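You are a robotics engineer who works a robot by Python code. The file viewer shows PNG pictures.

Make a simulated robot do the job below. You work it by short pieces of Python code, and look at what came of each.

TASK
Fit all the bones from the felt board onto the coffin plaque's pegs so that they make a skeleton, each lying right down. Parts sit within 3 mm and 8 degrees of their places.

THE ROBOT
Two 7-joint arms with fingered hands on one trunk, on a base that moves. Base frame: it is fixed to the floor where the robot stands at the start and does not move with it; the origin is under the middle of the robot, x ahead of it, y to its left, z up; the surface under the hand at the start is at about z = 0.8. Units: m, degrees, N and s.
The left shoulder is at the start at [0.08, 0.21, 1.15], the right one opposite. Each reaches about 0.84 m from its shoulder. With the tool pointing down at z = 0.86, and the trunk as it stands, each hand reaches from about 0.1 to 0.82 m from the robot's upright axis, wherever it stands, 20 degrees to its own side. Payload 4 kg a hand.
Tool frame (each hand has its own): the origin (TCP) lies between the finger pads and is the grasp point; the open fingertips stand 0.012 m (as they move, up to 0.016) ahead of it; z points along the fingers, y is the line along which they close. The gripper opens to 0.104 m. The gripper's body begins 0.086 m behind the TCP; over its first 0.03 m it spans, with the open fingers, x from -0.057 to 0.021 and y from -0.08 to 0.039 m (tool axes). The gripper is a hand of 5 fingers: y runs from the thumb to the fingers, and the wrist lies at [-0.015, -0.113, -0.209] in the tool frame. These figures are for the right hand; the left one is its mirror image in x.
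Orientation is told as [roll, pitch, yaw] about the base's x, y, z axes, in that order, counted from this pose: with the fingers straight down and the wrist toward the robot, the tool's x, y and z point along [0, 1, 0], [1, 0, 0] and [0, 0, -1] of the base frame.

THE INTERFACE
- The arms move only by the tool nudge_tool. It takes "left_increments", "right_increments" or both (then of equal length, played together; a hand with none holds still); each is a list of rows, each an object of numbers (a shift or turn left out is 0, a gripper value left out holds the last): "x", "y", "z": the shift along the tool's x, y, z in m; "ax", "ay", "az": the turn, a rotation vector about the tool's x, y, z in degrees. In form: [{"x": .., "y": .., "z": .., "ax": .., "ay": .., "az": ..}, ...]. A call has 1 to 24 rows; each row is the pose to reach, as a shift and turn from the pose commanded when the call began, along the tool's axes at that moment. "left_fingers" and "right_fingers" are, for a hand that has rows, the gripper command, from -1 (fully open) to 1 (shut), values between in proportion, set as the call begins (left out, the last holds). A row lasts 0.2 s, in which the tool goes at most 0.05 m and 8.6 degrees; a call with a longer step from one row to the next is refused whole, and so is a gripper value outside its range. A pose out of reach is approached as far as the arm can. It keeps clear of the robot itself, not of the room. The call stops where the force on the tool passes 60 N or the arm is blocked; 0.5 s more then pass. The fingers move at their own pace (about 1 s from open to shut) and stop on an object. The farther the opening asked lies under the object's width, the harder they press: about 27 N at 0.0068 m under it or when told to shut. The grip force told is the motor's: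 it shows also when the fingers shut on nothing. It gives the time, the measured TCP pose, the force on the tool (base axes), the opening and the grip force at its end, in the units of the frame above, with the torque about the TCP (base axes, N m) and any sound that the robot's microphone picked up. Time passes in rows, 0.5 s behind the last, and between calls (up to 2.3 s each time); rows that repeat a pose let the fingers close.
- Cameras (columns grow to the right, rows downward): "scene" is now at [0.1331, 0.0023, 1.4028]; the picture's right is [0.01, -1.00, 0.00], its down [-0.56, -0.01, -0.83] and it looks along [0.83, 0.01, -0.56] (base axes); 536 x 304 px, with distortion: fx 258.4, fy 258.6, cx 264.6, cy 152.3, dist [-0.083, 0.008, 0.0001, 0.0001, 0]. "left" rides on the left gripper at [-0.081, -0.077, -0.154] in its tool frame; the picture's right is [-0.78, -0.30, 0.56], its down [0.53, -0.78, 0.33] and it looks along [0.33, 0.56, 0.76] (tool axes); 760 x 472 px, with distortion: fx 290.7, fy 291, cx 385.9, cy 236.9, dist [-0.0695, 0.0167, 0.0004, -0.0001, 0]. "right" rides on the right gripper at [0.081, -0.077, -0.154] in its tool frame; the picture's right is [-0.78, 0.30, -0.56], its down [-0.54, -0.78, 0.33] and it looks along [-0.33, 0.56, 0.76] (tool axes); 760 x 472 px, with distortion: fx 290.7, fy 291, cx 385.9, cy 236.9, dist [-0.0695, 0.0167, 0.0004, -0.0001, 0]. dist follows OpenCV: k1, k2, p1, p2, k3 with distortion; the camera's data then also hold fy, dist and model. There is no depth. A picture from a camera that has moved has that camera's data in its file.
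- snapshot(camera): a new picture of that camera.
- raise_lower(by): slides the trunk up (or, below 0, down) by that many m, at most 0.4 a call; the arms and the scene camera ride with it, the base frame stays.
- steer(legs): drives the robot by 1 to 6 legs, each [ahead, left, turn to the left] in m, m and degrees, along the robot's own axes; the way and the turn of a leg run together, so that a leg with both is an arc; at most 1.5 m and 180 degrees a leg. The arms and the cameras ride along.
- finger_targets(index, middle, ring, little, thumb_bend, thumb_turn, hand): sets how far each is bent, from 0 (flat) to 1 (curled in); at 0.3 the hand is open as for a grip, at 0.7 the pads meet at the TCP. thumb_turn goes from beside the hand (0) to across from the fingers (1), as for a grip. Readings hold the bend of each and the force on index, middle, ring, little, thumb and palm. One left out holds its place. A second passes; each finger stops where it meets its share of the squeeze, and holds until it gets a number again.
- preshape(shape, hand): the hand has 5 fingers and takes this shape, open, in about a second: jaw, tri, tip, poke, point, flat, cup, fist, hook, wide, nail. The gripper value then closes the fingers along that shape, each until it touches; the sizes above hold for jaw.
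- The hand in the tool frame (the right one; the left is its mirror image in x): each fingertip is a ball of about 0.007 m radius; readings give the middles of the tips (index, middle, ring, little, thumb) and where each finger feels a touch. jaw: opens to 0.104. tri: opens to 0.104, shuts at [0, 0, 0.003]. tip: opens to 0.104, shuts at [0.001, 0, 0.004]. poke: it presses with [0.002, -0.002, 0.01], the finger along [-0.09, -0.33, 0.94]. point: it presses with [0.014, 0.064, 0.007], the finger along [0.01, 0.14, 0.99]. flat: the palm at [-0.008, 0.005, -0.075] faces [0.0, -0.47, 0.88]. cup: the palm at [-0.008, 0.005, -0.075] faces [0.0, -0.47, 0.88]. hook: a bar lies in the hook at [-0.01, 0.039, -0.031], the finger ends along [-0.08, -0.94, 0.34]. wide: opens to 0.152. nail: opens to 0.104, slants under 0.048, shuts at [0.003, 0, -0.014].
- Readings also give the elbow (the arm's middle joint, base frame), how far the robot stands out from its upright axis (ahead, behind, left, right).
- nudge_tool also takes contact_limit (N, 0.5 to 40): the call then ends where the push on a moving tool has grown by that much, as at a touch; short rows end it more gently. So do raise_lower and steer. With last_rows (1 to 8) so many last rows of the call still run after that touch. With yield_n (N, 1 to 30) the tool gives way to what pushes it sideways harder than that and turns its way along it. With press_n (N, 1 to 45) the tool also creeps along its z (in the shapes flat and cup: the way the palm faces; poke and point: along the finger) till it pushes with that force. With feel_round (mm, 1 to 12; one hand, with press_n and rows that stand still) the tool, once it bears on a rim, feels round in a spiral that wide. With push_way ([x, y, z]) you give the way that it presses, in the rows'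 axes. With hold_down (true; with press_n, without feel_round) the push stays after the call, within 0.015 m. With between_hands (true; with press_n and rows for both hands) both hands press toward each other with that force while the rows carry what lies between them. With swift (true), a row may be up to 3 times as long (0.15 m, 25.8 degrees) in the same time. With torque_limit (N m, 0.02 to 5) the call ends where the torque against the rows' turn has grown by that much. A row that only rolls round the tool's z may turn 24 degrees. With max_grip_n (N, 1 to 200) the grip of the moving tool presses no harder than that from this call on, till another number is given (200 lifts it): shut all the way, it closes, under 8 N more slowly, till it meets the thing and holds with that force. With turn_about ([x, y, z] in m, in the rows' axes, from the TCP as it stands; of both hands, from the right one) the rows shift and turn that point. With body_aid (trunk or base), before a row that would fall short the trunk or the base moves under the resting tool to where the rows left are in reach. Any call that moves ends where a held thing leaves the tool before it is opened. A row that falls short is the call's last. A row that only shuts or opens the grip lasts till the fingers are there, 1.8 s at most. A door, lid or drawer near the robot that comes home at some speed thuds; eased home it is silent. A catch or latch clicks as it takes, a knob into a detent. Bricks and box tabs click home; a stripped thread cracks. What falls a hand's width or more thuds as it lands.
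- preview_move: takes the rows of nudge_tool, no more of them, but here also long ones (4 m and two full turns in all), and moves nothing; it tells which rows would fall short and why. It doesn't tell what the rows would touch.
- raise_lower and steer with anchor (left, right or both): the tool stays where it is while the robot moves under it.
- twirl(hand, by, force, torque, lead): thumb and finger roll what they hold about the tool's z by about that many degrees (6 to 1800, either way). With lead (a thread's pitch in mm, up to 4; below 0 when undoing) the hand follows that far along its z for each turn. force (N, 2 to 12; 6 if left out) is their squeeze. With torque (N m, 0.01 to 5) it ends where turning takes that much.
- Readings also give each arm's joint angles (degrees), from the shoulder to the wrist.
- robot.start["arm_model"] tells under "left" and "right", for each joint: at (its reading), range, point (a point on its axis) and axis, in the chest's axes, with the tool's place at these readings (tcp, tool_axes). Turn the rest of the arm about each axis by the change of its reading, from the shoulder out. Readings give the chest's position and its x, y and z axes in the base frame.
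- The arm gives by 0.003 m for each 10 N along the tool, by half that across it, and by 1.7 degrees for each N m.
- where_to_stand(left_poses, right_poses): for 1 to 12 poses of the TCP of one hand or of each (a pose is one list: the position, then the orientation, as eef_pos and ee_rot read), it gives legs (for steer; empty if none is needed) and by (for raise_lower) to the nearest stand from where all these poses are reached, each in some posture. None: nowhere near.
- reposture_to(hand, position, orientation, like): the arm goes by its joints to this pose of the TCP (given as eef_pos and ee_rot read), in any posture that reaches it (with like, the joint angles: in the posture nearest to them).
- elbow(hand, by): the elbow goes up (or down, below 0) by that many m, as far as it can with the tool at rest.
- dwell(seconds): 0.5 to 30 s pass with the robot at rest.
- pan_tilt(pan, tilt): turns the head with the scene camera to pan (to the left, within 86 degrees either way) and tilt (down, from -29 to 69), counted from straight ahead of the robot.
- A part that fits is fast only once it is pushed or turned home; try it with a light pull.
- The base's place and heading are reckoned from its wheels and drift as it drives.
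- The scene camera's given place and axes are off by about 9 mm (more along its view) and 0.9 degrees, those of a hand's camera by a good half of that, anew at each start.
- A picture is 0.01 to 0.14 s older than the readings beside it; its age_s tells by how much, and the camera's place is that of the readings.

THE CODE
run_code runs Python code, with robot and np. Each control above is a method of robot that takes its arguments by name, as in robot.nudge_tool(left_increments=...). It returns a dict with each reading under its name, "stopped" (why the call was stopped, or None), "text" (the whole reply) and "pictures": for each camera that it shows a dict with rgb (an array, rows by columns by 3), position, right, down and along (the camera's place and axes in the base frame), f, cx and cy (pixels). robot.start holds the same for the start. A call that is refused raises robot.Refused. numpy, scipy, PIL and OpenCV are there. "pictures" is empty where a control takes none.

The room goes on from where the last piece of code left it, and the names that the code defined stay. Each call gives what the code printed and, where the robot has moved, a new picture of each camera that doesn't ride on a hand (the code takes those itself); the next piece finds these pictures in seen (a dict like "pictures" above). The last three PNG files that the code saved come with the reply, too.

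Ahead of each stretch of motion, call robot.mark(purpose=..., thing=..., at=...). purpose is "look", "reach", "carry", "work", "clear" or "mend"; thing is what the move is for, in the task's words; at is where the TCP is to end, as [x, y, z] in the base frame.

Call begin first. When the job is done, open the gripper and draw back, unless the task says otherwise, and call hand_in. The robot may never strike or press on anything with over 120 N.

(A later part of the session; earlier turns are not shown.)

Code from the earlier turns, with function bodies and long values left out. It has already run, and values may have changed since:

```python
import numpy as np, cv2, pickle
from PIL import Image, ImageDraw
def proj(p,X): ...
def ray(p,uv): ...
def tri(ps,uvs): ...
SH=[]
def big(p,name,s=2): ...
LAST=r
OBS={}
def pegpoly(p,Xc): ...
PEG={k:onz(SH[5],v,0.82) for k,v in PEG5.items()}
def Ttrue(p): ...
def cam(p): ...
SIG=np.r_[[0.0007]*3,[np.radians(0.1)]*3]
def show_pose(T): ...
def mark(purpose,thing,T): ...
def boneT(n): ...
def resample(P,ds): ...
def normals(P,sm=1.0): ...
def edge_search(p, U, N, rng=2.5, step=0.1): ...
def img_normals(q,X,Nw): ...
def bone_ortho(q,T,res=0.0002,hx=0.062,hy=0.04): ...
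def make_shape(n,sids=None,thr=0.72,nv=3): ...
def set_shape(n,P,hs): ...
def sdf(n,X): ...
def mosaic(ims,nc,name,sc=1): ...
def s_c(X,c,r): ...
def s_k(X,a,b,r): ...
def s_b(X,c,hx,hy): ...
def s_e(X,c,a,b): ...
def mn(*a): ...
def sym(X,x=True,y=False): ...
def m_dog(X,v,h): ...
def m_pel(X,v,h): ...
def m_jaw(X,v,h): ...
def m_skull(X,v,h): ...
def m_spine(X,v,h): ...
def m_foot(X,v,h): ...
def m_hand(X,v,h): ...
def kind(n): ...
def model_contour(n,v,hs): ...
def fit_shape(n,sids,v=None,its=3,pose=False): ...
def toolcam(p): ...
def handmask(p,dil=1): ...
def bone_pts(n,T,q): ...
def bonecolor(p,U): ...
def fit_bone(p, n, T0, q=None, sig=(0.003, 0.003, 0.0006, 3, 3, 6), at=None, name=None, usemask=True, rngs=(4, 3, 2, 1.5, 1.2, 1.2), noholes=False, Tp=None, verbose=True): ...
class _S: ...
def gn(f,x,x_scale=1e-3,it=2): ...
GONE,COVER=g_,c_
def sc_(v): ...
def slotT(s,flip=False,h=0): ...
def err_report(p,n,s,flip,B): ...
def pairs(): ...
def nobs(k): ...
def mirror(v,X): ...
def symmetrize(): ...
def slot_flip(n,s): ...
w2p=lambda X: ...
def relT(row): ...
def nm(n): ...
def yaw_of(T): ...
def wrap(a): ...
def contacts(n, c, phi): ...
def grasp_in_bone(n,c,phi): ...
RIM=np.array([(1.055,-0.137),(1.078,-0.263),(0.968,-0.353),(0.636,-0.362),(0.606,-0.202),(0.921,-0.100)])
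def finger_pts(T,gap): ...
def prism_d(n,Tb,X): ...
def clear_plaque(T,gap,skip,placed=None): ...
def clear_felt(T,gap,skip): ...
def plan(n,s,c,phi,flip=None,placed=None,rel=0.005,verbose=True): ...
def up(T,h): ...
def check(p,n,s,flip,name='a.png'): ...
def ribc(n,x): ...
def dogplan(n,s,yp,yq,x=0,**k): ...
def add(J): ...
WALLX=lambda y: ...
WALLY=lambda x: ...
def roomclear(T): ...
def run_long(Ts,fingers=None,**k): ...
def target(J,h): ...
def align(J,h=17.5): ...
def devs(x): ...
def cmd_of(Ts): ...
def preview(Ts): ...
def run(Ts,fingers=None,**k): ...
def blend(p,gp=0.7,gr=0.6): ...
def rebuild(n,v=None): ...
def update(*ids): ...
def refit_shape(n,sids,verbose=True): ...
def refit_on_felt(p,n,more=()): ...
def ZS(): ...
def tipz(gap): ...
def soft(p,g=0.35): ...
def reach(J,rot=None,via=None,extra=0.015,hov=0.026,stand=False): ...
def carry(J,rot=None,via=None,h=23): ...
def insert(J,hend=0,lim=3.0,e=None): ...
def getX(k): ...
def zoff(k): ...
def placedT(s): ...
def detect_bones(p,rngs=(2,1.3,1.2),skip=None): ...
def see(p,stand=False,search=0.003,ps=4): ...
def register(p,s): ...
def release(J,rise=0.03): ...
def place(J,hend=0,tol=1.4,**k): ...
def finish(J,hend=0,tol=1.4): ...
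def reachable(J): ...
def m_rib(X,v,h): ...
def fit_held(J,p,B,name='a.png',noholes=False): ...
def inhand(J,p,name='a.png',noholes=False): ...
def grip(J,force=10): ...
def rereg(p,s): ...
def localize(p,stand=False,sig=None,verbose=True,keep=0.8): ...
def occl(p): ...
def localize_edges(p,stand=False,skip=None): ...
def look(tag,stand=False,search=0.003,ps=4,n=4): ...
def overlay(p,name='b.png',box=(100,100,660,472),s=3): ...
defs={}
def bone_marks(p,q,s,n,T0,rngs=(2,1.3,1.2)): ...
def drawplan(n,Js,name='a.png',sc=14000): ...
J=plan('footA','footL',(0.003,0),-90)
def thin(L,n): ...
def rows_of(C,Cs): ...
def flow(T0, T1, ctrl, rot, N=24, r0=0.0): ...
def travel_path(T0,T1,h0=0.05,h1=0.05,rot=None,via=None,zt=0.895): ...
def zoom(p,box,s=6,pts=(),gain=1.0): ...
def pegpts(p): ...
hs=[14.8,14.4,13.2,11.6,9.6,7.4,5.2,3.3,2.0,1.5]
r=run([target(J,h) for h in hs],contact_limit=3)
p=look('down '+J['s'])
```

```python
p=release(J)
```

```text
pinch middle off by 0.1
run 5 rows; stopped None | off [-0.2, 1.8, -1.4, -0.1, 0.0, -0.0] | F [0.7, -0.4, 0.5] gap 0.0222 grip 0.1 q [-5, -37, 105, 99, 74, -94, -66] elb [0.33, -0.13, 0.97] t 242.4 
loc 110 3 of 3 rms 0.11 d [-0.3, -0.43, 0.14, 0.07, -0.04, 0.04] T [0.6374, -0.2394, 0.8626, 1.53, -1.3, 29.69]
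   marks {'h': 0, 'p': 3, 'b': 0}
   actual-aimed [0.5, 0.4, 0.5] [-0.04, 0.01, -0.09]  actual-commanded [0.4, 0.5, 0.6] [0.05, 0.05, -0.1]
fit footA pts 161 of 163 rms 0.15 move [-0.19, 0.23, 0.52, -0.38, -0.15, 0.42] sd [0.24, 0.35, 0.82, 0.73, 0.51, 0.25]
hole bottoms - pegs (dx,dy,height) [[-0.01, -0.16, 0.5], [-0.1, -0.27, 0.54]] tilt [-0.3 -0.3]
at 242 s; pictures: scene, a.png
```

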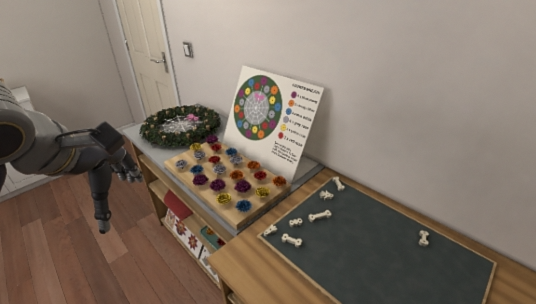

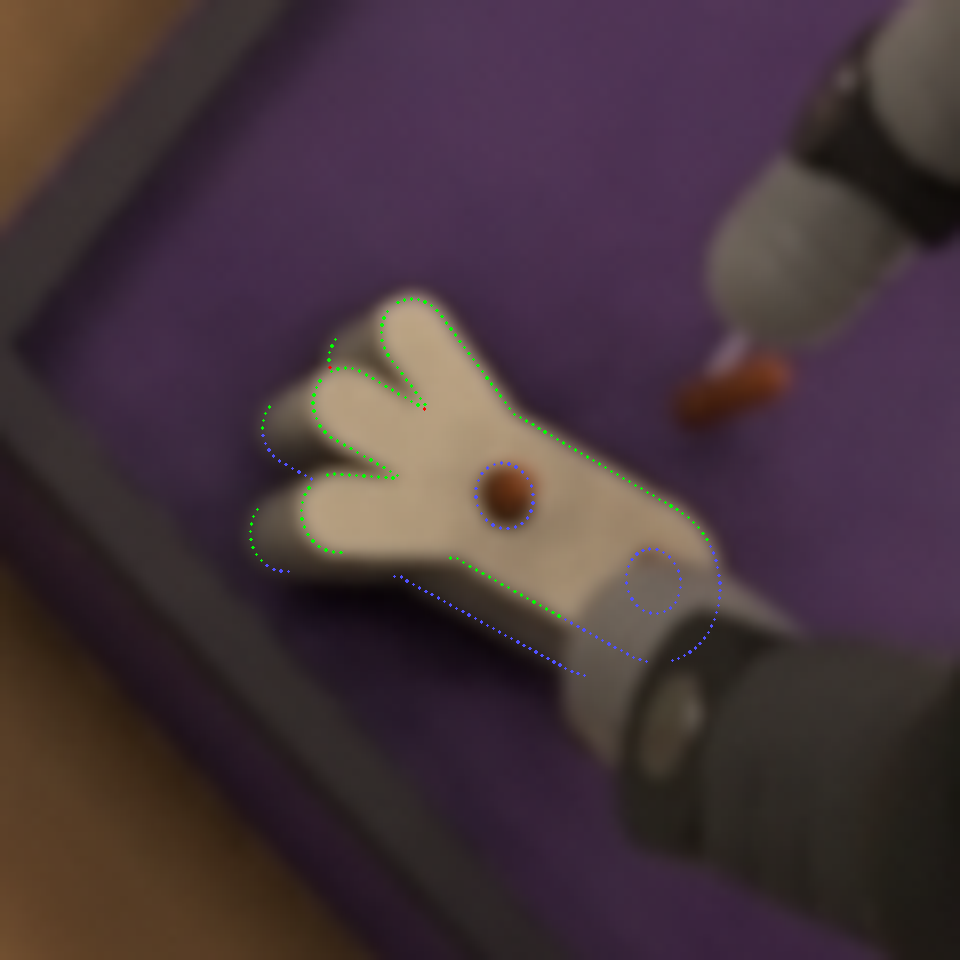

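```python
big(SH[89],'a.png'); big(SH[103],'b.png'); big(SH[96],'c.png')
for i in (89,96,103): print(i,np.round(cam(SH[i])['position'],3))
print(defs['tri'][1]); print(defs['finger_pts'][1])
```

```text
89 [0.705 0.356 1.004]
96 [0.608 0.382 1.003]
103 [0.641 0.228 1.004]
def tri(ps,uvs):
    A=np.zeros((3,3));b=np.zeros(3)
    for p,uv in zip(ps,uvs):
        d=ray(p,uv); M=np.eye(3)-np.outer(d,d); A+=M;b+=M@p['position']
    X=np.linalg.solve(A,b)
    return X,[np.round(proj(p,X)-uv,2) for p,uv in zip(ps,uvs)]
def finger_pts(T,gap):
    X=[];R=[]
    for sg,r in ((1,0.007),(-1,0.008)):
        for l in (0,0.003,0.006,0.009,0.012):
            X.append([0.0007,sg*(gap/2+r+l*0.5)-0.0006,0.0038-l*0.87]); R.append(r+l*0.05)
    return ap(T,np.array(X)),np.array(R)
at 242 s; pictures: a.png, b.png, c.png
```

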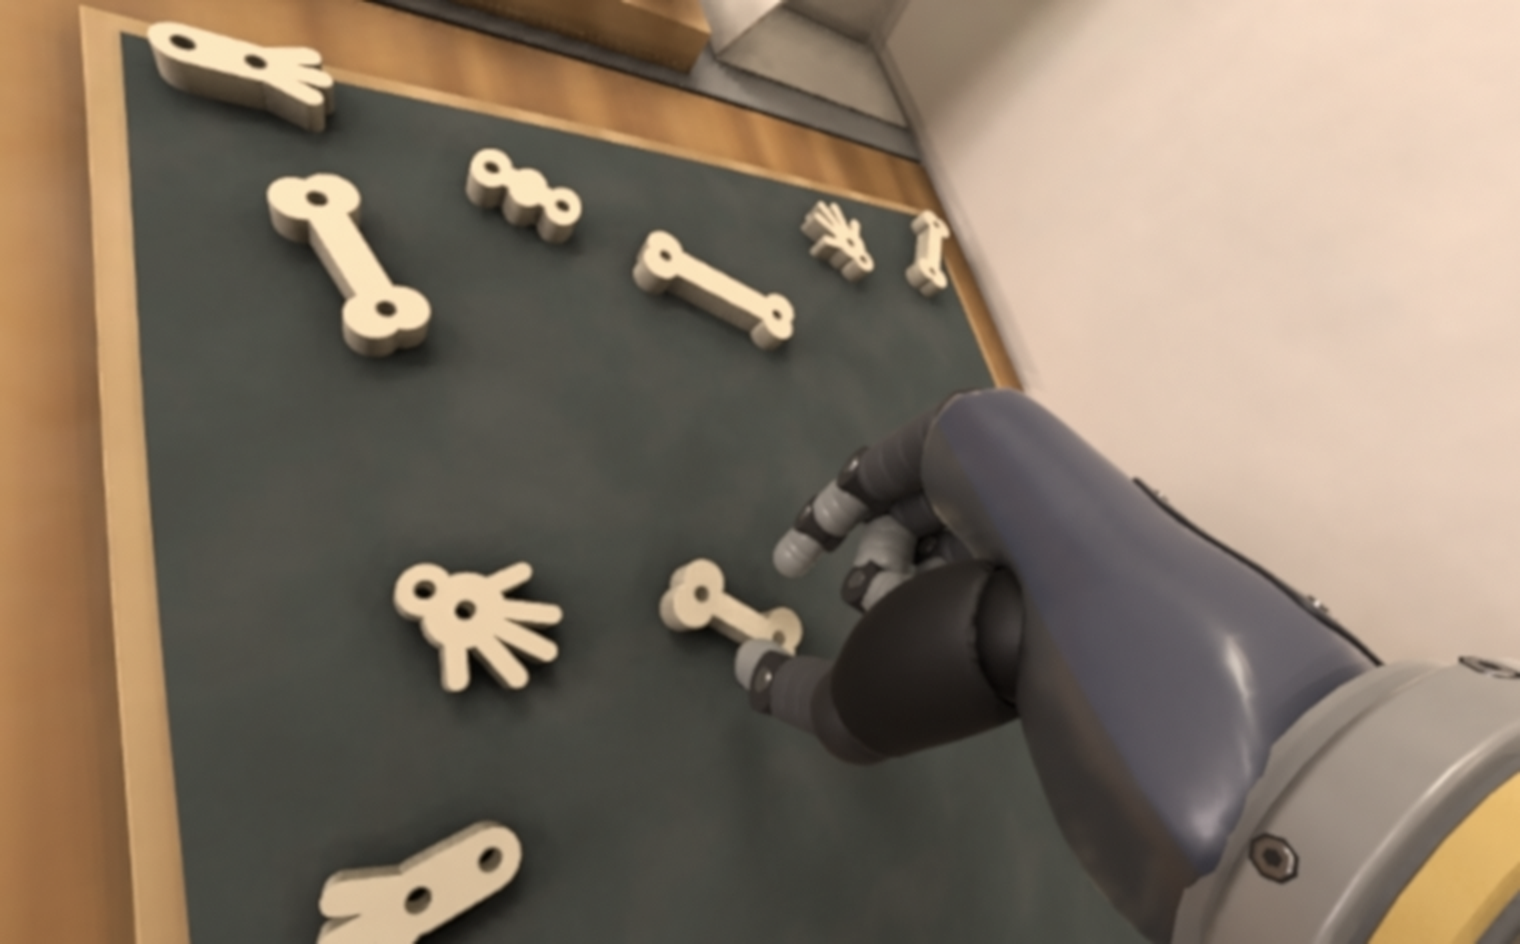

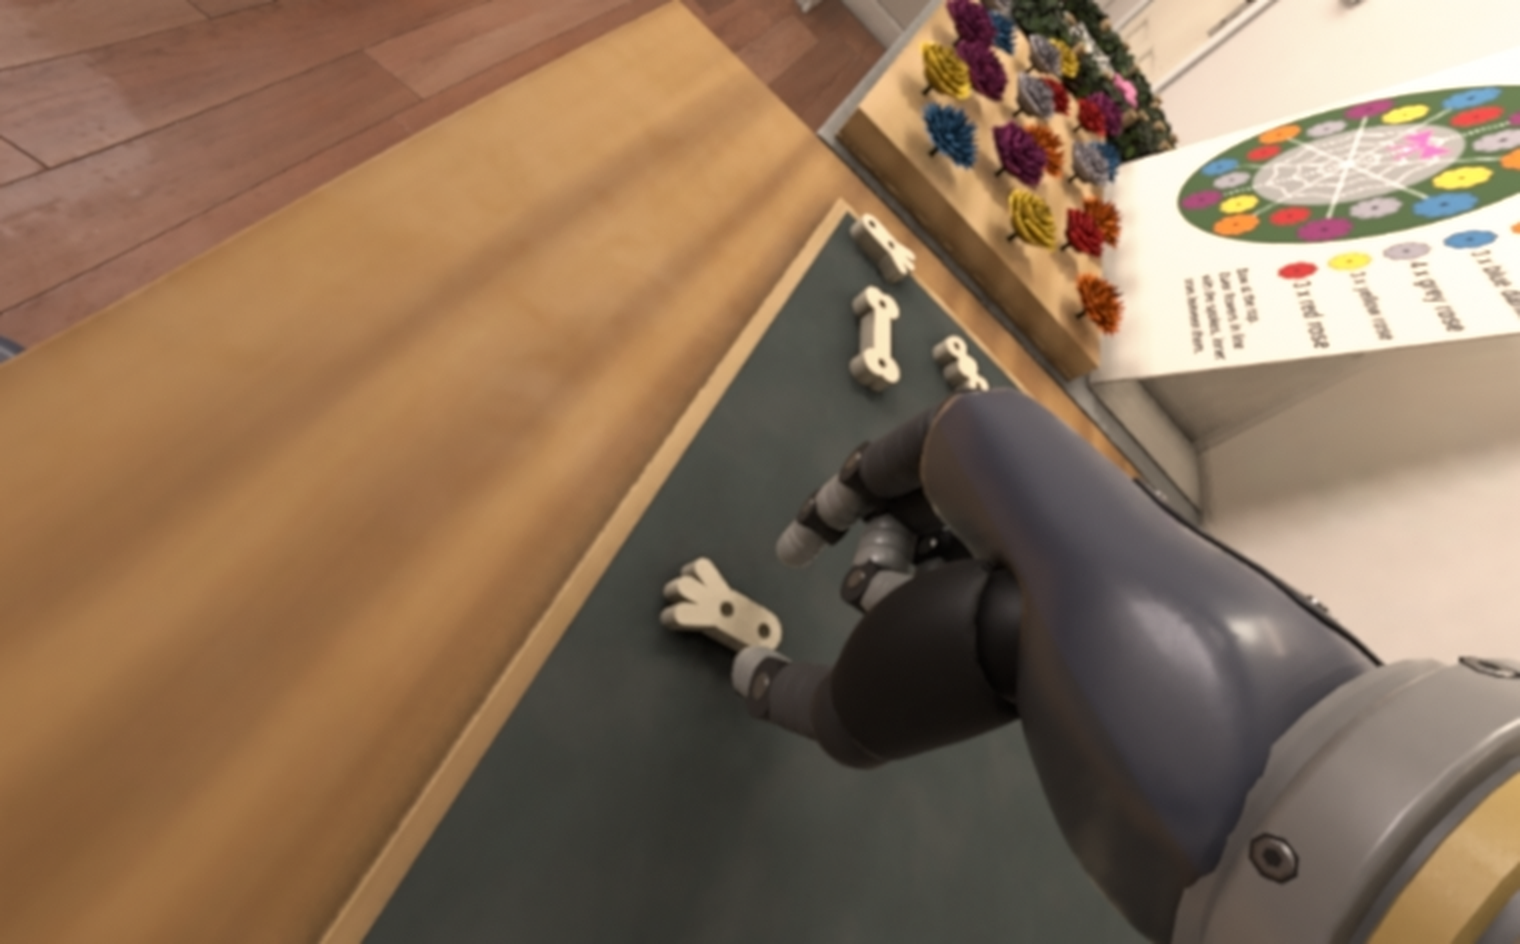

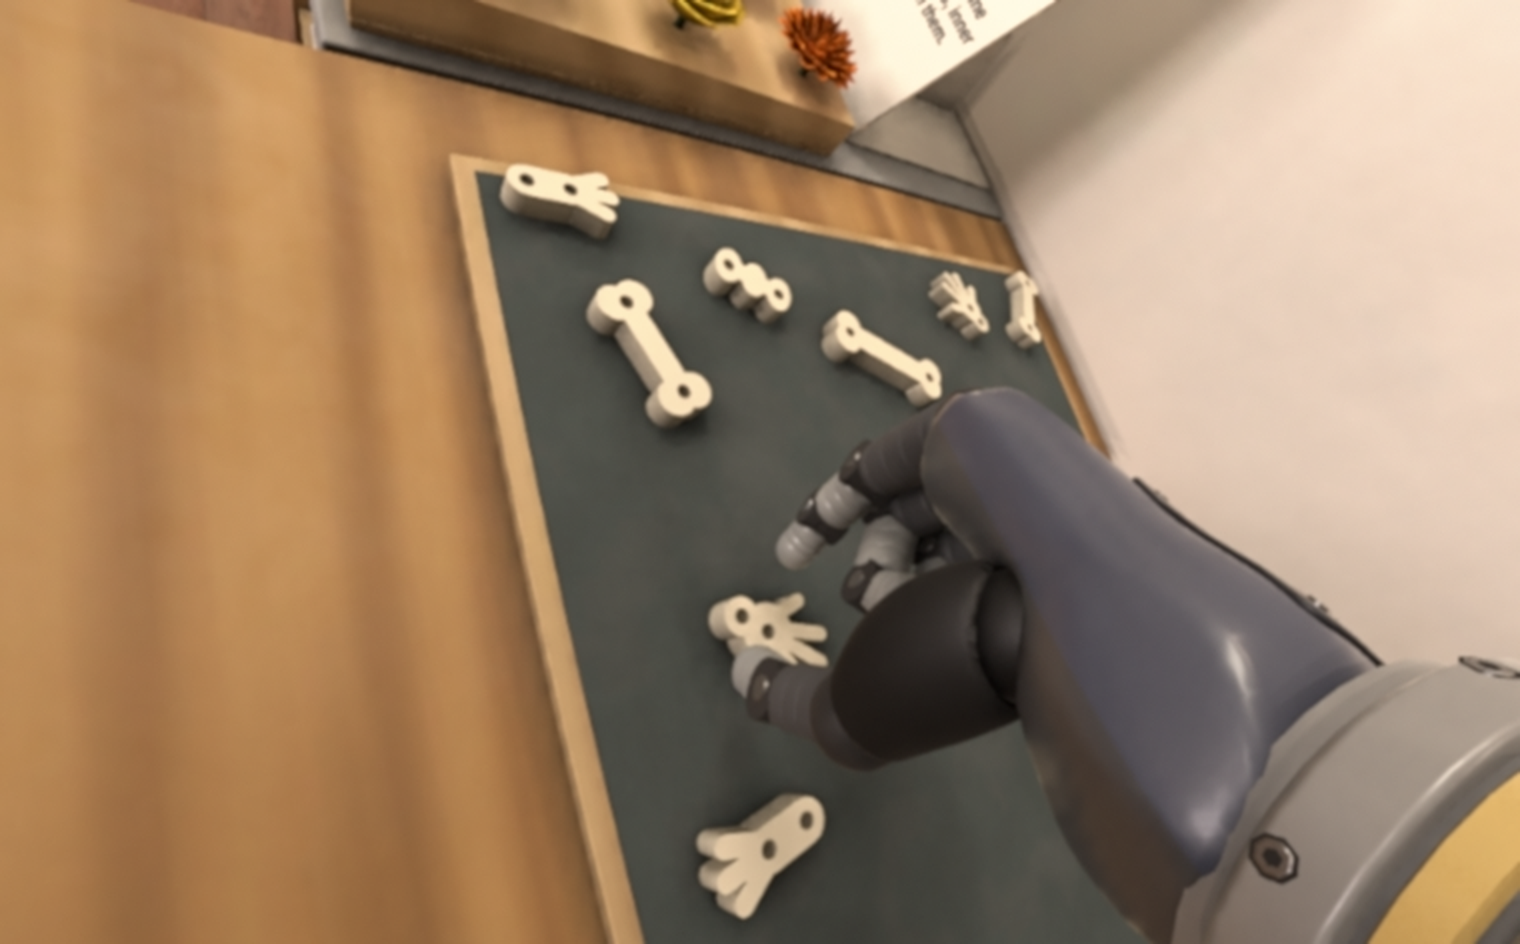

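```python
q89,q96,q103=cam(SH[89]),cam(SH[96]),cam(SH[103]); qs=SH[88]
f2=lambda u,v,s=2:np.array([(u+.5)/s-.5,(v+.5)/s-.5])
print('poster foot',tri([q89,q96,q103,qs],[f2(714,55),f2(850,135),f2(1088,380),f2(872,560,3)]))
print('board far',tri([q89,q96,q103,qs],[f2(711,33),f2(854,124),f2(1099,368),f2(874,556,3)]))
print('board near',tri([q103,qs],[f2(860,108),f2(712,682,3)]))
print('orange',tri([q96,q103,qs],[f2(820,45),f2(1100,305),f2(837,541,3)]))
print('blue',tri([q103,qs],[f2(950,135),f2(729,617,3)]))
print('yellow',tri([q103,qs],[f2(1032,218),f2(786,576,3)]))
# poster's right edge: plane through camera 103 cut with scene rays
n=np.cross(ray(q103,f2(1140,377)),ray(q103,f2(1519,333)))
for u in [(971,263),(940,360),(905,465),(880,540)]:
    d=ray(qs,f2(*u,3)); t=(q103['position']-qs['position'])@n/(d@n); print('poster edge',np.round(qs['position']+t*d,3))
print('wall corner',tri([q89,q96,q103,qs],[f2(921,163),f2(1000,218),f2(1203,524),f2(975,502,3)]))
for n in ('humB','handB','foreB','footB','spine','femB','shinB'): print(n,np.round(boneT(n)[:3,3],4),round(np.degrees(np.arctan2(boneT(n)[1,0],boneT(n)[0,0])),1))
print(WALLX(0.56))
```

```text
poster foot (array([0.89041637, 0.66295882, 0.81745646]), [array([-1.59, -0.09]), array([0.47, 3.76]), array([ 1.1 , -0.94]), array([-0.38, -0.55])])
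board far (array([0.87986251, 0.65456219, 0.83292541]), [array([0.12, 0.97]), array([2.37, 2.9 ]), array([ 0.59, -0.9 ]), array([-1.15,  0.02])])
board near (array([0.6182252 , 0.62644563, 0.83530449]), [array([-0.9 , -0.09]), array([ 0.16, -0.35])])
orange (array([0.85050925, 0.68956357, 0.8497322 ]), [array([2.49, 2.04]), array([ 0.67, -0.17]), array([-1.05,  0.37])])
blue (array([0.67567873, 0.67317212, 0.85082723]), [array([1.1 , 0.18]), array([-0.25,  0.41])])
yellow (array([0.75980688, 0.6766415 , 0.8561152 ]), [array([1.67, 0.46]), array([-0.45,  0.55])])
poster edge [1.068 0.695 1.149]
poster edge [1.012 0.683 1.045]
poster edge [0.951 0.672 0.927]
poster edge [0.905 0.663 0.839]
wall corner (array([1.07882864, 0.6531242 , 0.81250769]), [array([-0.57, -2.78]), array([2.82, 0.36]), array([0.16, 3.74]), array([-1.65,  0.62])])
humB [1.0344 0.556  0.8206] -122.0
handB [0.9521 0.5367 0.8209] 120.7
foreB [1.0153 0.219  0.8209] 21.3
footB [0.6801 0.5646 0.821 ] -1.1
spine [0.7708 0.5337 0.8209] -26.3
femB [0.8511 0.4988 0.821 ] -24.5
shinB [0.711  0.4936 0.8209] -67.1
1.1072
at 242 s; pictures: none, as the robot has not moved
```

```python
for x in (0.006,0.007,0.008,0.009):
    for phi in (90,):
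        J=plan('footB','footR',(x,0),phi,verbose=True)
        for rel in (0.0,0.004,0.0056):
            print('    rel',rel,[(h,clear_plaque(slotT('footR',J['flip'],h/1000)@J['G'],J['w']+rel,'footR')) for h in (0,2,3,5)])
J=plan('footB','footR',(0.008,0),90); reachable(J)
```

```text
footB -> footR w 14.8 contact angles [0.0, -0.0] pick [0.687 0.565] 89 place [ 0.651 -0.318] -8 felt (11.9, 'shinB') plaque (-1.1, 'rim') hmin 6 com off [-0.6 -0.6]
    rel 0.0 [(0, (-0.1, 'shinR')), (2, (0.5, 'shinR')), (3, (0.8, 'shinR')), (5, (1.5, 'shinR'))]
    rel 0.004 [(0, (-0.7, 'shinR')), (2, (-0.4, 'shinR')), (3, (0.0, 'shinR')), (5, (0.5, 'shinR'))]
    rel 0.0056 [(0, (-1.3, 'rim')), (2, (-0.6, 'shinR')), (3, (-0.3, 'shinR')), (5, (0.2, 'shinR'))]
footB -> footR w 14.8 contact angles [0.0, -0.0] pick [0.688 0.565] 89 place [ 0.651 -0.319] -8 felt (11.5, 'shinB') plaque (-1.3, 'rim') hmin 3 com off [ 0.4 -0.6]
    rel 0.0 [(0, (0.6, 'rim')), (2, (1.3, 'shinR')), (3, (1.6, 'shinR')), (5, (2.3, 'shinR'))]
    rel 0.004 [(0, (-0.9, 'rim')), (2, (0.5, 'rim')), (3, (0.9, 'shinR')), (5, (1.4, 'shinR'))]
    rel 0.0056 [(0, (-1.5, 'rim')), (2, (0.1, 'rim')), (3, (0.6, 'shinR')), (5, (1.0, 'shinR'))]
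footB -> footR w 14.8 contact angles [0.5, 2.1] pick [0.689 0.565] 89 place [ 0.65 -0.32] -8 felt (11.1, 'shinB') plaque (-1.5, 'rim') hmin 3 com off [ 1.4 -0.6]
    rel 0.0 [(0, (0.3, 'rim')), (2, (1.6, 'rim')), (3, (2.3, 'rim')), (5, (3.1, 'shinR'))]
    rel 0.004 [(0, (-1.2, 'rim')), (2, (0.3, 'rim')), (3, (1.2, 'rim')), (5, (2.2, 'shinR'))]
    rel 0.0056 [(0, (-1.7, 'rim')), (2, (-0.1, 'rim')), (3, (0.8, 'rim')), (5, (1.9, 'shinR'))]
footB -> footR w 14.8 contact angles [11.4, 11.9] pick [0.69  0.565] 89 place [ 0.65  -0.321] -8 felt (10.7, 'shinB') plaque (-1.7, 'rim') hmin 3 com off [ 2.4 -0.6]
    rel 0.0 [(0, (0.1, 'rim')), (2, (1.4, 'rim')), (3, (2.1, 'rim')), (5, (3.7, 'rim'))]
    rel 0.004 [(0, (-1.4, 'rim')), (2, (0.2, 'rim')), (3, (1.0, 'rim')), (5, (2.8, 'rim'))]
    rel 0.0056 [(0, (-1.9, 'rim')), (2, (-0.3, 'rim')), (3, (0.6, 'rim')), (5, (2.4, 'rim'))]
footB -> footR w 14.8 contact angles [0.5, 2.1] pick [0.689 0.565] 89 place [ 0.65 -0.32] -8 felt (11.1, 'shinB') plaque (-1.5, 'rim') hmin 3 com off [ 1.4 -0.6]
    footB room 0.158 | every row is in reach
at 242 s; pictures: scene
```

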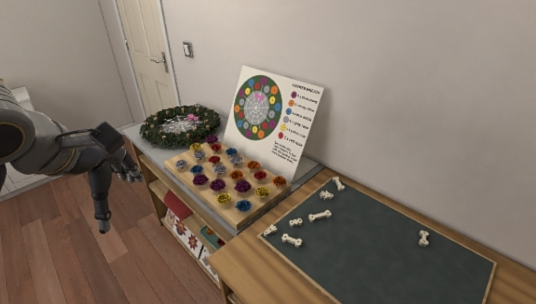

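```python
J=plan('footB','footR',(0.0085,0),90); J['tight']=True
p=reach(J); print(FITINFO[1].sum(),len(FITINFO[0])); big(p,'b.png')
```

```text
footB -> footR w 14.8 contact angles [5.8, 6.3] pick [0.689 0.565] 89 place [ 0.65  -0.321] -8 felt (10.9, 'shinB') plaque (-1.6, 'rim') hmin 3 com off [ 1.9 -0.6]
run 21 rows; stopped None | off [-1.3, -0.5, -0.5, 0.0, 0.0, 0.2] | F [-0.5, 0.2, 0.3] gap 0.031 grip 0.0 q [-18, 51, 12, 47, 11, -65, -35] elb [0.54, 0.2, 1.0] t 247.7 
loc 111 5 of 5 rms 0.17 d [-0.64, -0.09, 0.35, -0.05, 0.06, -0.02] T [0.6918, 0.5653, 0.8483, 0.15, -0.03, 88.72]
   marks {'h': 5, 'p': 0, 'b': 0}
   actual-aimed [2.5, 0.2, 0.3] [0.03, 0.15, -0.16]  actual-commanded [2.5, 0.2, 0.3] [0.03, 0.15, -0.16]
shape footB [7.27, 9.91, 22.46, 9.05, 3.41, 25.43, 3.45, 10.05, 2.81] hole r 2.94 shift [-0.08, -0.02] -0.15
fit footB pts 219 of 224 rms 0.14 move [0.12, 0.12, -0.29, 0.59, 0.03, -0.02] sd [0.17, 0.18, 0.46, 0.47, 0.38, 0.17]
219 302
at 248 s; pictures: scene, a.png, b.png
```

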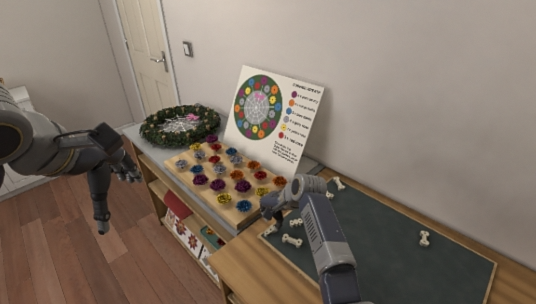

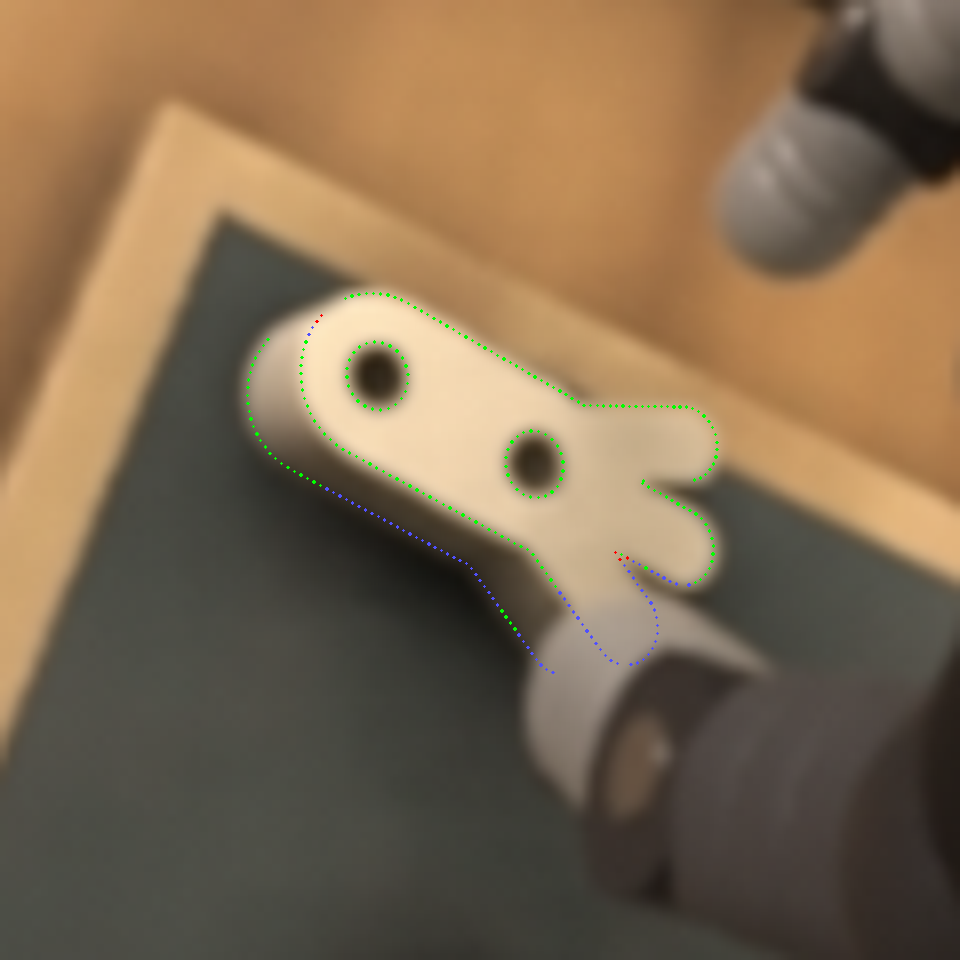

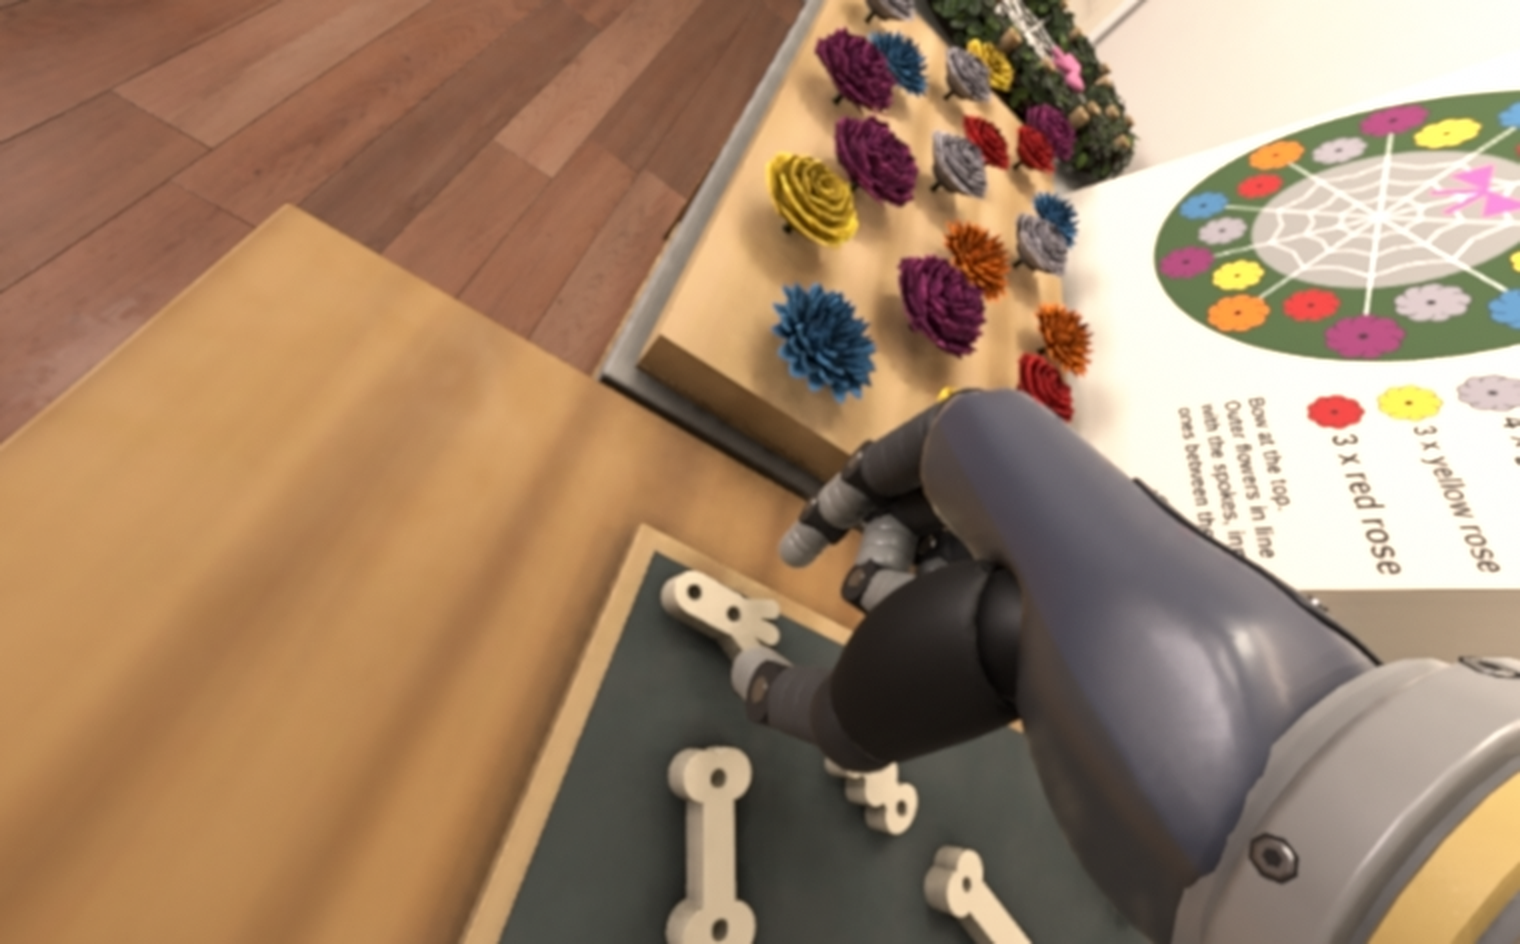

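```python
p=grip(J)
```

```text
run 4 rows; stopped None | off [-0.4, -0.3, -0.6, 0.1, 0.1, 0.2] | F [-0.6, -0.5, -0.3] gap 0.031 grip 0.0 q [-18, 50, 12, 43, 12, -61, -37] elb [0.54, 0.2, 1.0] t 248.8 
loc 112 5 of 5 rms 0.07 d [-0.42, 0.27, 0.46, -0.03, 0.04, -0.06] T [0.6903, 0.5657, 0.8215, 0.19, 0.09, 89.22]
   marks {'h': 5, 'p': 0, 'b': 0}
   actual-aimed [1.1, 0.6, -0.1] [-0.09, 0.19, -0.19]  actual-commanded [1.6, 0.7, 0.0] [-0.07, 0.25, -0.25]
run 3 rows; stopped None | off [0.3, -0.8, -0.9, 0.0, -0.0, 0.1] | F [-0.9, -0.8, 1.0] gap 0.0111 grip 9.9 q [-18, 50, 12, 43, 12, -61, -37] elb [0.54, 0.2, 1.0] t 250.9 
[7.8, 0.0, 0.1, 0.0, 7.9, 0.0] [0.001, 0.012, 0.0042] [-0.0001, -0.0133, 0.0024] [[0.0004, 0.0069, 0.0044], None, None, None, [-0.001, -0.0079, 0.0028]]
loc 113 4 of 4 rms 0.08 d [-0.19, 0.24, 0.38, -0.0, 0.05, -0.08] T [0.6901, 0.5657, 0.8218, 0.19, 0.11, 89.25]
   marks {'h': 4, 'p': 0, 'b': 0}
   actual-aimed [0.1, 0.2, 0.3] [-0.05, 0.08, -0.05]  actual-commanded [1.2, 0.6, 0.3] [-0.09, 0.24, -0.22]
fit footB pts 145 of 151 rms 0.16 move [0.81, 0.47, 0.19, -1.03, -0.43, 2.4] sd [0.13, 0.12, 0.23, 0.61, 0.34, 0.21]
at 251 s; pictures: scene, a.png
```

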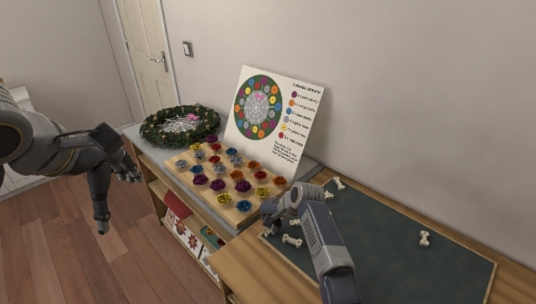

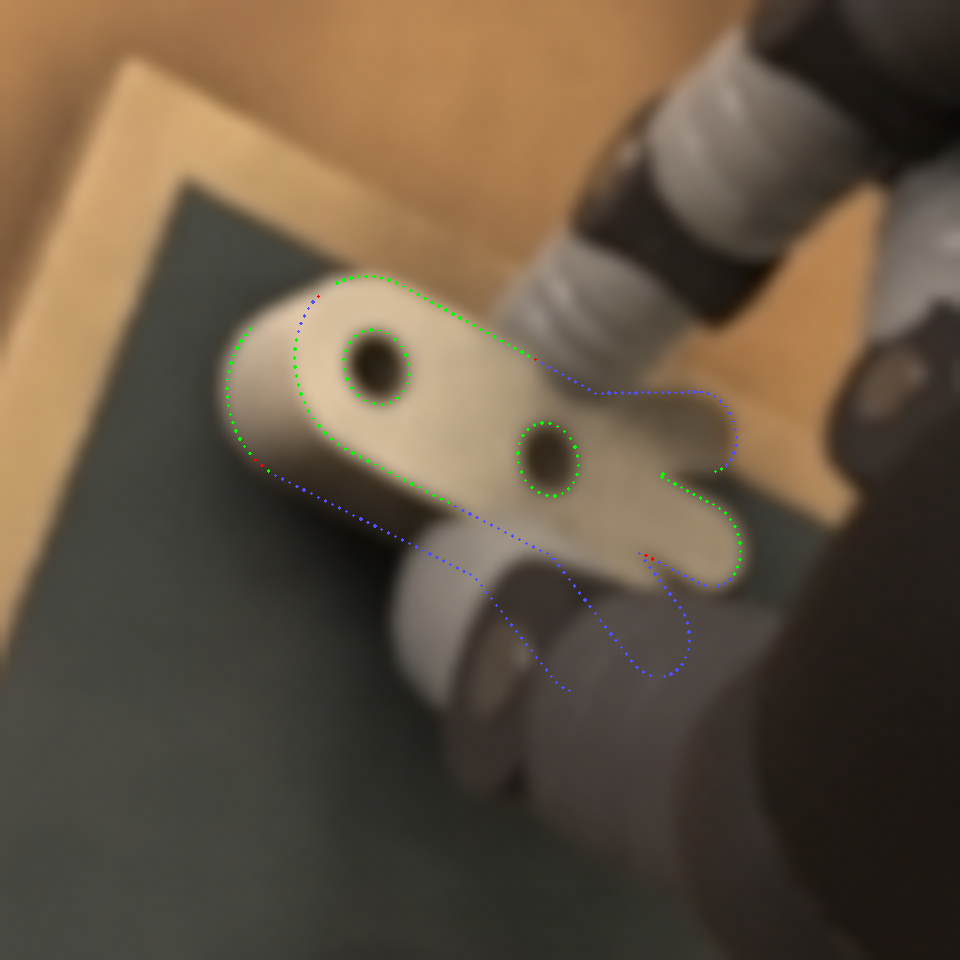

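```python
e=carry(J)
assert np.abs(e[:,:2]).max()<8 and e[:,2].min()>17.5
e=align(J); print(FITINFO[1].sum(),LAST['right_fingertips'][0],LAST['right_fingertips'][4])
print([(h,clear_plaque(target(J,h),J['w']+0.0056,'footR')) for h in (0,2,3,4,5)])
big(SH[-1],'b.png')
```

```text
run 23 rows; stopped None | off [0.8, 1.2, -2.0, 0.2, 0.1, 0.2] | F [0.4, -0.5, -0.7] gap 0.0111 grip 4.5 q [0, -45, 95, 99, 65, -67, -31] elb [0.3, -0.14, 0.99] t 256.6 
loc 114 17 of 18 rms 0.27 d [-0.08, -1.19, 0.8, -0.07, -0.05, 0.01] T [0.6497, -0.3201, 0.8538, 0.63, -0.76, -10.29]
   marks {'h': 0, 'p': 6, 'b': 11}
   edges 579 of 595 rms 0.20 pegs 6 change [0.03, -0.1, -0.24] sd [0.07, 0.11, 0.21]
   actual-aimed [-0.8, 0.7, 0.8] [0.0, 0.21, -0.18]  actual-commanded [-0.8, 0.7, 0.8] [0.0, 0.21, -0.18]
fit footB pts 177 of 185 rms 0.18 move [0.7, 0.42, 0.23, -2.04, 0.15, 2.45] sd [0.12, 0.11, 0.21, 0.46, 0.29, 0.16]
hole bottoms - pegs (dx,dy,height) [[-0.94, 0.9, 23.99], [-0.97, 0.96, 23.82]] tilt [ 1.1 -0.7]
run 2 rows; stopped None | off [1.3, 0.5, -1.3, -0.3, 0.3, 0.1] | F [-0.7, -0.6, -0.2] gap 0.0111 grip 4.8 q [2, -43, 94, 99, 65, -66, -34] elb [0.3, -0.13, 0.99] t 257.4 
loc 115 15 of 15 rms 0.25 d [-0.63, -0.52, 0.43, 0.05, -0.1, -0.0] T [0.6505, -0.3205, 0.8483, 0.31, -2.16, -10.31]
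   marks {'h': 0, 'p': 4, 'b': 11}
   edges 588 of 602 rms 0.20 pegs 4 change [-0.01, -0.06, -0.17] sd [0.07, 0.11, 0.21]
   actual-aimed [0.1, 0.3, 0.7] [0.19, -0.23, -0.13]  actual-commanded [-0.1, 0.5, 1.0] [0.19, -0.12, -0.23]
fit footB pts 178 of 189 rms 0.16 move [0.72, 0.43, 0.19, -2.0, 0.19, 2.55] sd [0.11, 0.1, 0.21, 0.43, 0.28, 0.15]
hole bottoms - pegs (dx,dy,height) [[0.17, 0.3, 18.27], [0.16, 0.35, 18.2]] tilt [-0.3 -0.2]
178 [0.001, 0.012, 0.0042] [-0.0001, -0.0133, 0.0024]
[(0, (-2.1, 'rim')), (2, (-0.7, 'rim')), (3, (0.1, 'rim')), (4, (0.9, 'rim')), (5, (1.8, 'rim'))]
at 257 s; pictures: scene, a.png, b.png
```

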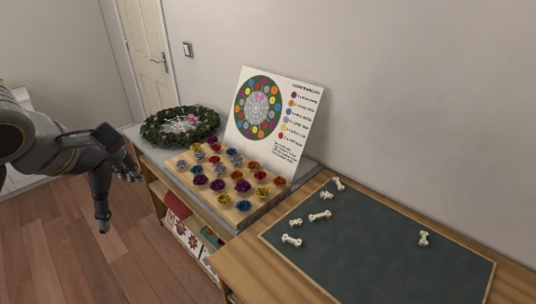

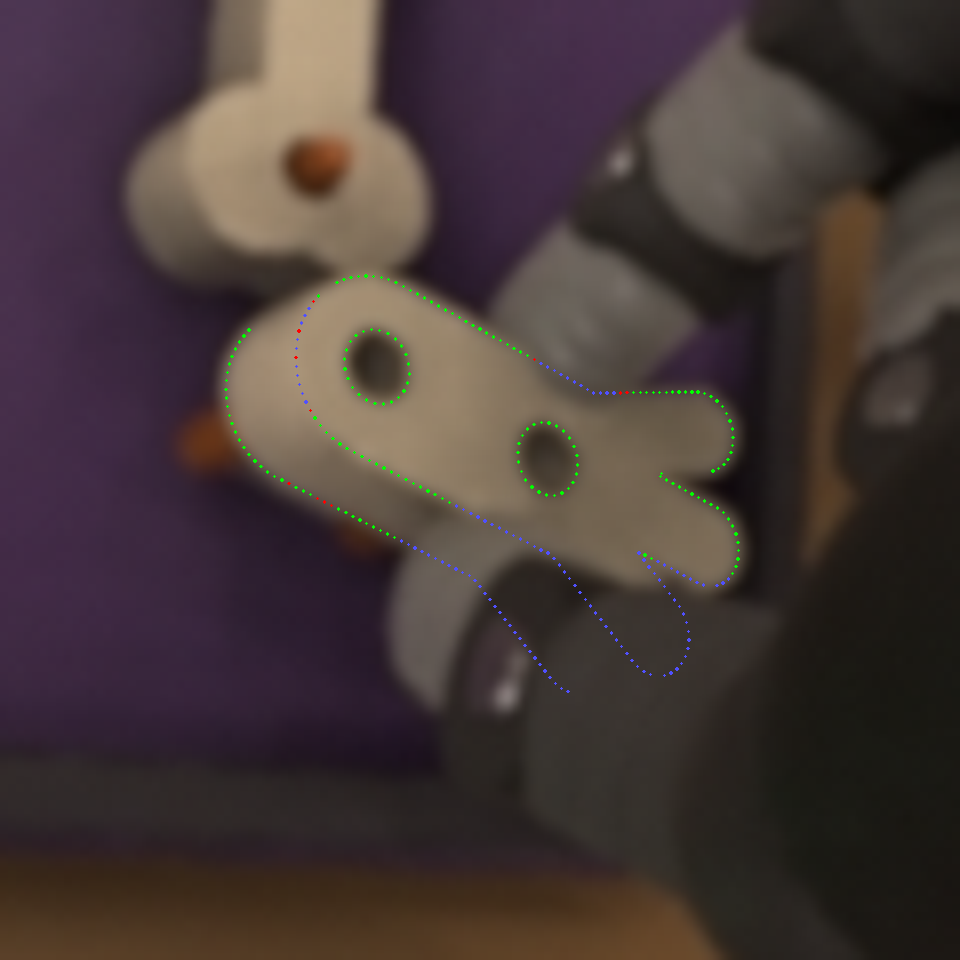

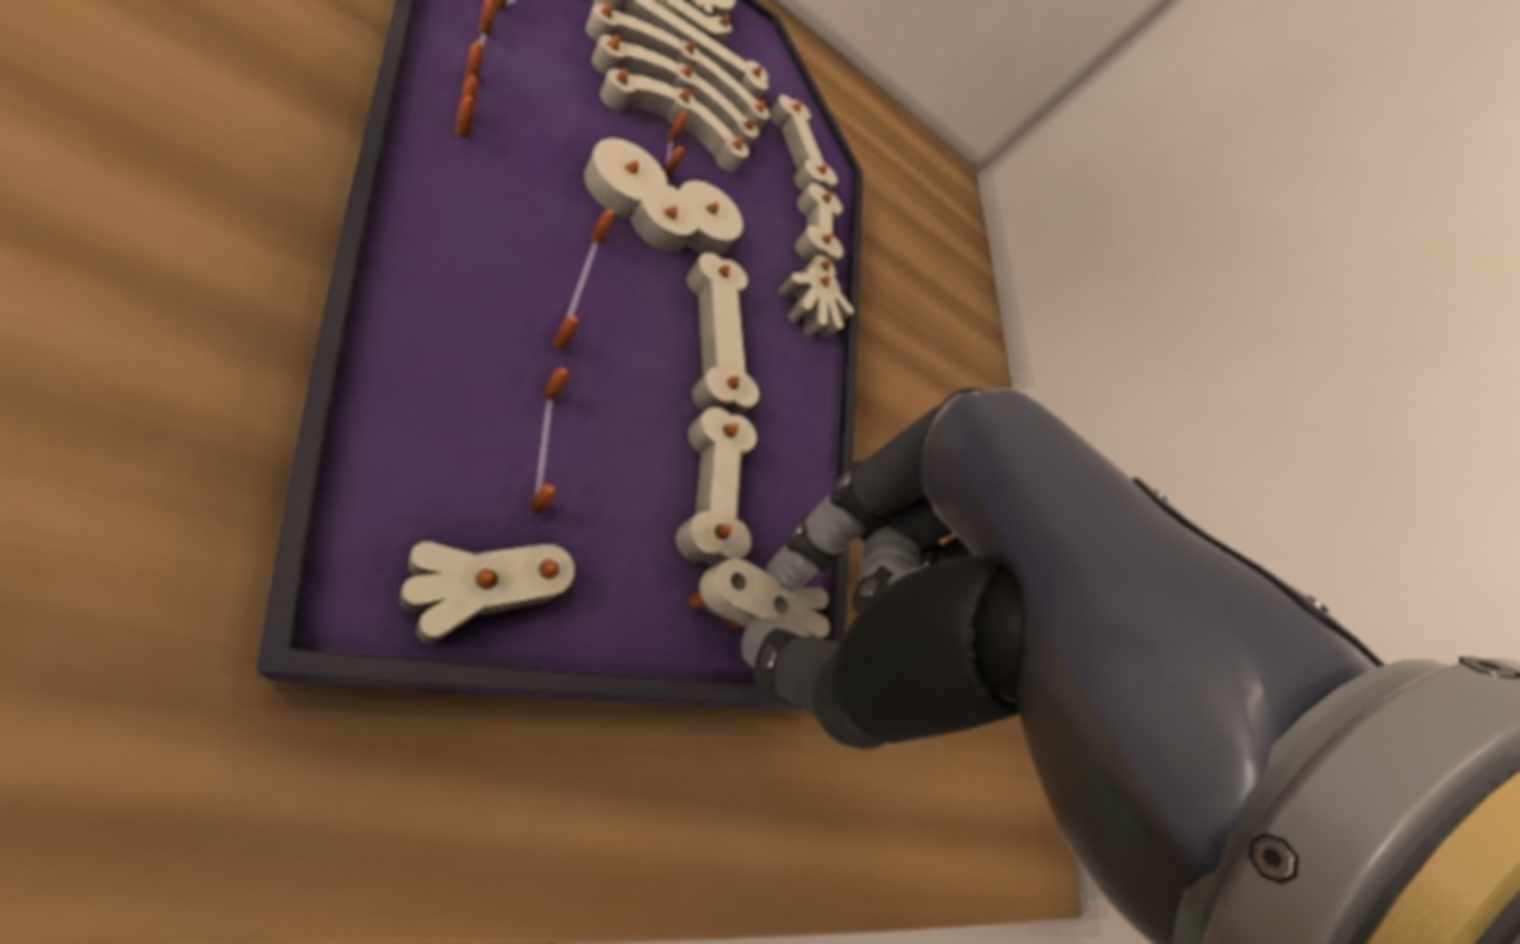

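```python
e=insert(J,3.2,e=e); Image.open('a.png').save('b.png')
assert e[:,2].max()<6.5 and np.abs(e[:,:2]).max()<1.3,'not down'
p=release(J)
```

```text
end height 3.2
run 9 rows; stopped None | off [0.1, -0.0, 1.1, 0.1, -0.1, -0.1] | F [-0.4, 0.2, -0.4] gap 0.0112 grip 4.2 q [2, -42, 92, 98, 64, -64, -35] elb [0.3, -0.13, 0.99] t 259.4 
[4.0, 0.0, 0.0, 0.0, 4.0, 0.0]
loc 116 15 of 16 rms 0.17 d [0.21, -0.66, 0.16, 0.01, -0.06, 0.03] T [0.6506, -0.3202, 0.8326, -0.17, -1.87, -10.26]
   marks {'h': 0, 'p': 5, 'b': 10}
   edges 594 of 614 rms 0.20 pegs 5 change [-0.0, -0.04, -0.1] sd [0.06, 0.11, 0.18]
   actual-aimed [0.1, 0.6, -0.8] [-0.2, 0.1, -0.0]  actual-commanded [0.0, 0.9, -0.3] [-0.11, 0.08, -0.14]
fit footB pts 144 of 148 rms 0.16 move [0.69, 0.41, 0.12, -1.93, 0.19, 2.41] sd [0.11, 0.11, 0.22, 0.43, 0.34, 0.18]
hole bottoms - pegs (dx,dy,height) [[0.16, 0.56, 2.27], [0.13, 0.61, 2.33]] tilt [0.  0.2]
pinch middle off by -0.4
run 5 rows; stopped None | off [-0.3, 0.3, 1.7, 0.1, -0.0, -0.1] | F [-0.3, -1.0, 0.0] gap 0.0205 grip 0.0 q [1, -45, 95, 101, 65, -67, -32] elb [0.29, -0.14, 1.0] t 261.4 
loc 117 18 of 19 rms 0.27 d [0.09, -0.16, -0.18, -0.01, -0.06, -0.0] T [0.6497, -0.3201, 0.8618, -0.14, -1.89, -10.26]
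   marks {'h': 0, 'p': 7, 'b': 11}
   edges 587 of 605 rms 0.19 pegs 7 change [0.02, -0.06, -0.19] sd [0.08, 0.11, 0.21]
   actual-aimed [-0.8, 0.3, -1.0] [-0.08, 0.03, 0.0]  actual-commanded [-0.8, 0.7, -1.0] [-0.1, 0.05, -0.09]
fit footB pts 185 of 185 rms 0.15 move [-1.09, -0.63, 1.73, 0.61, 0.52, -0.84] sd [0.18, 0.2, 0.49, 0.4, 0.45, 0.2]
hole bottoms - pegs (dx,dy,height) [[-0.22, 1.2, 1.81], [-0.46, 1.29, 1.65]] tilt [-0.7 -0.4]
at 261 s; pictures: scene, b.png, a.png
```

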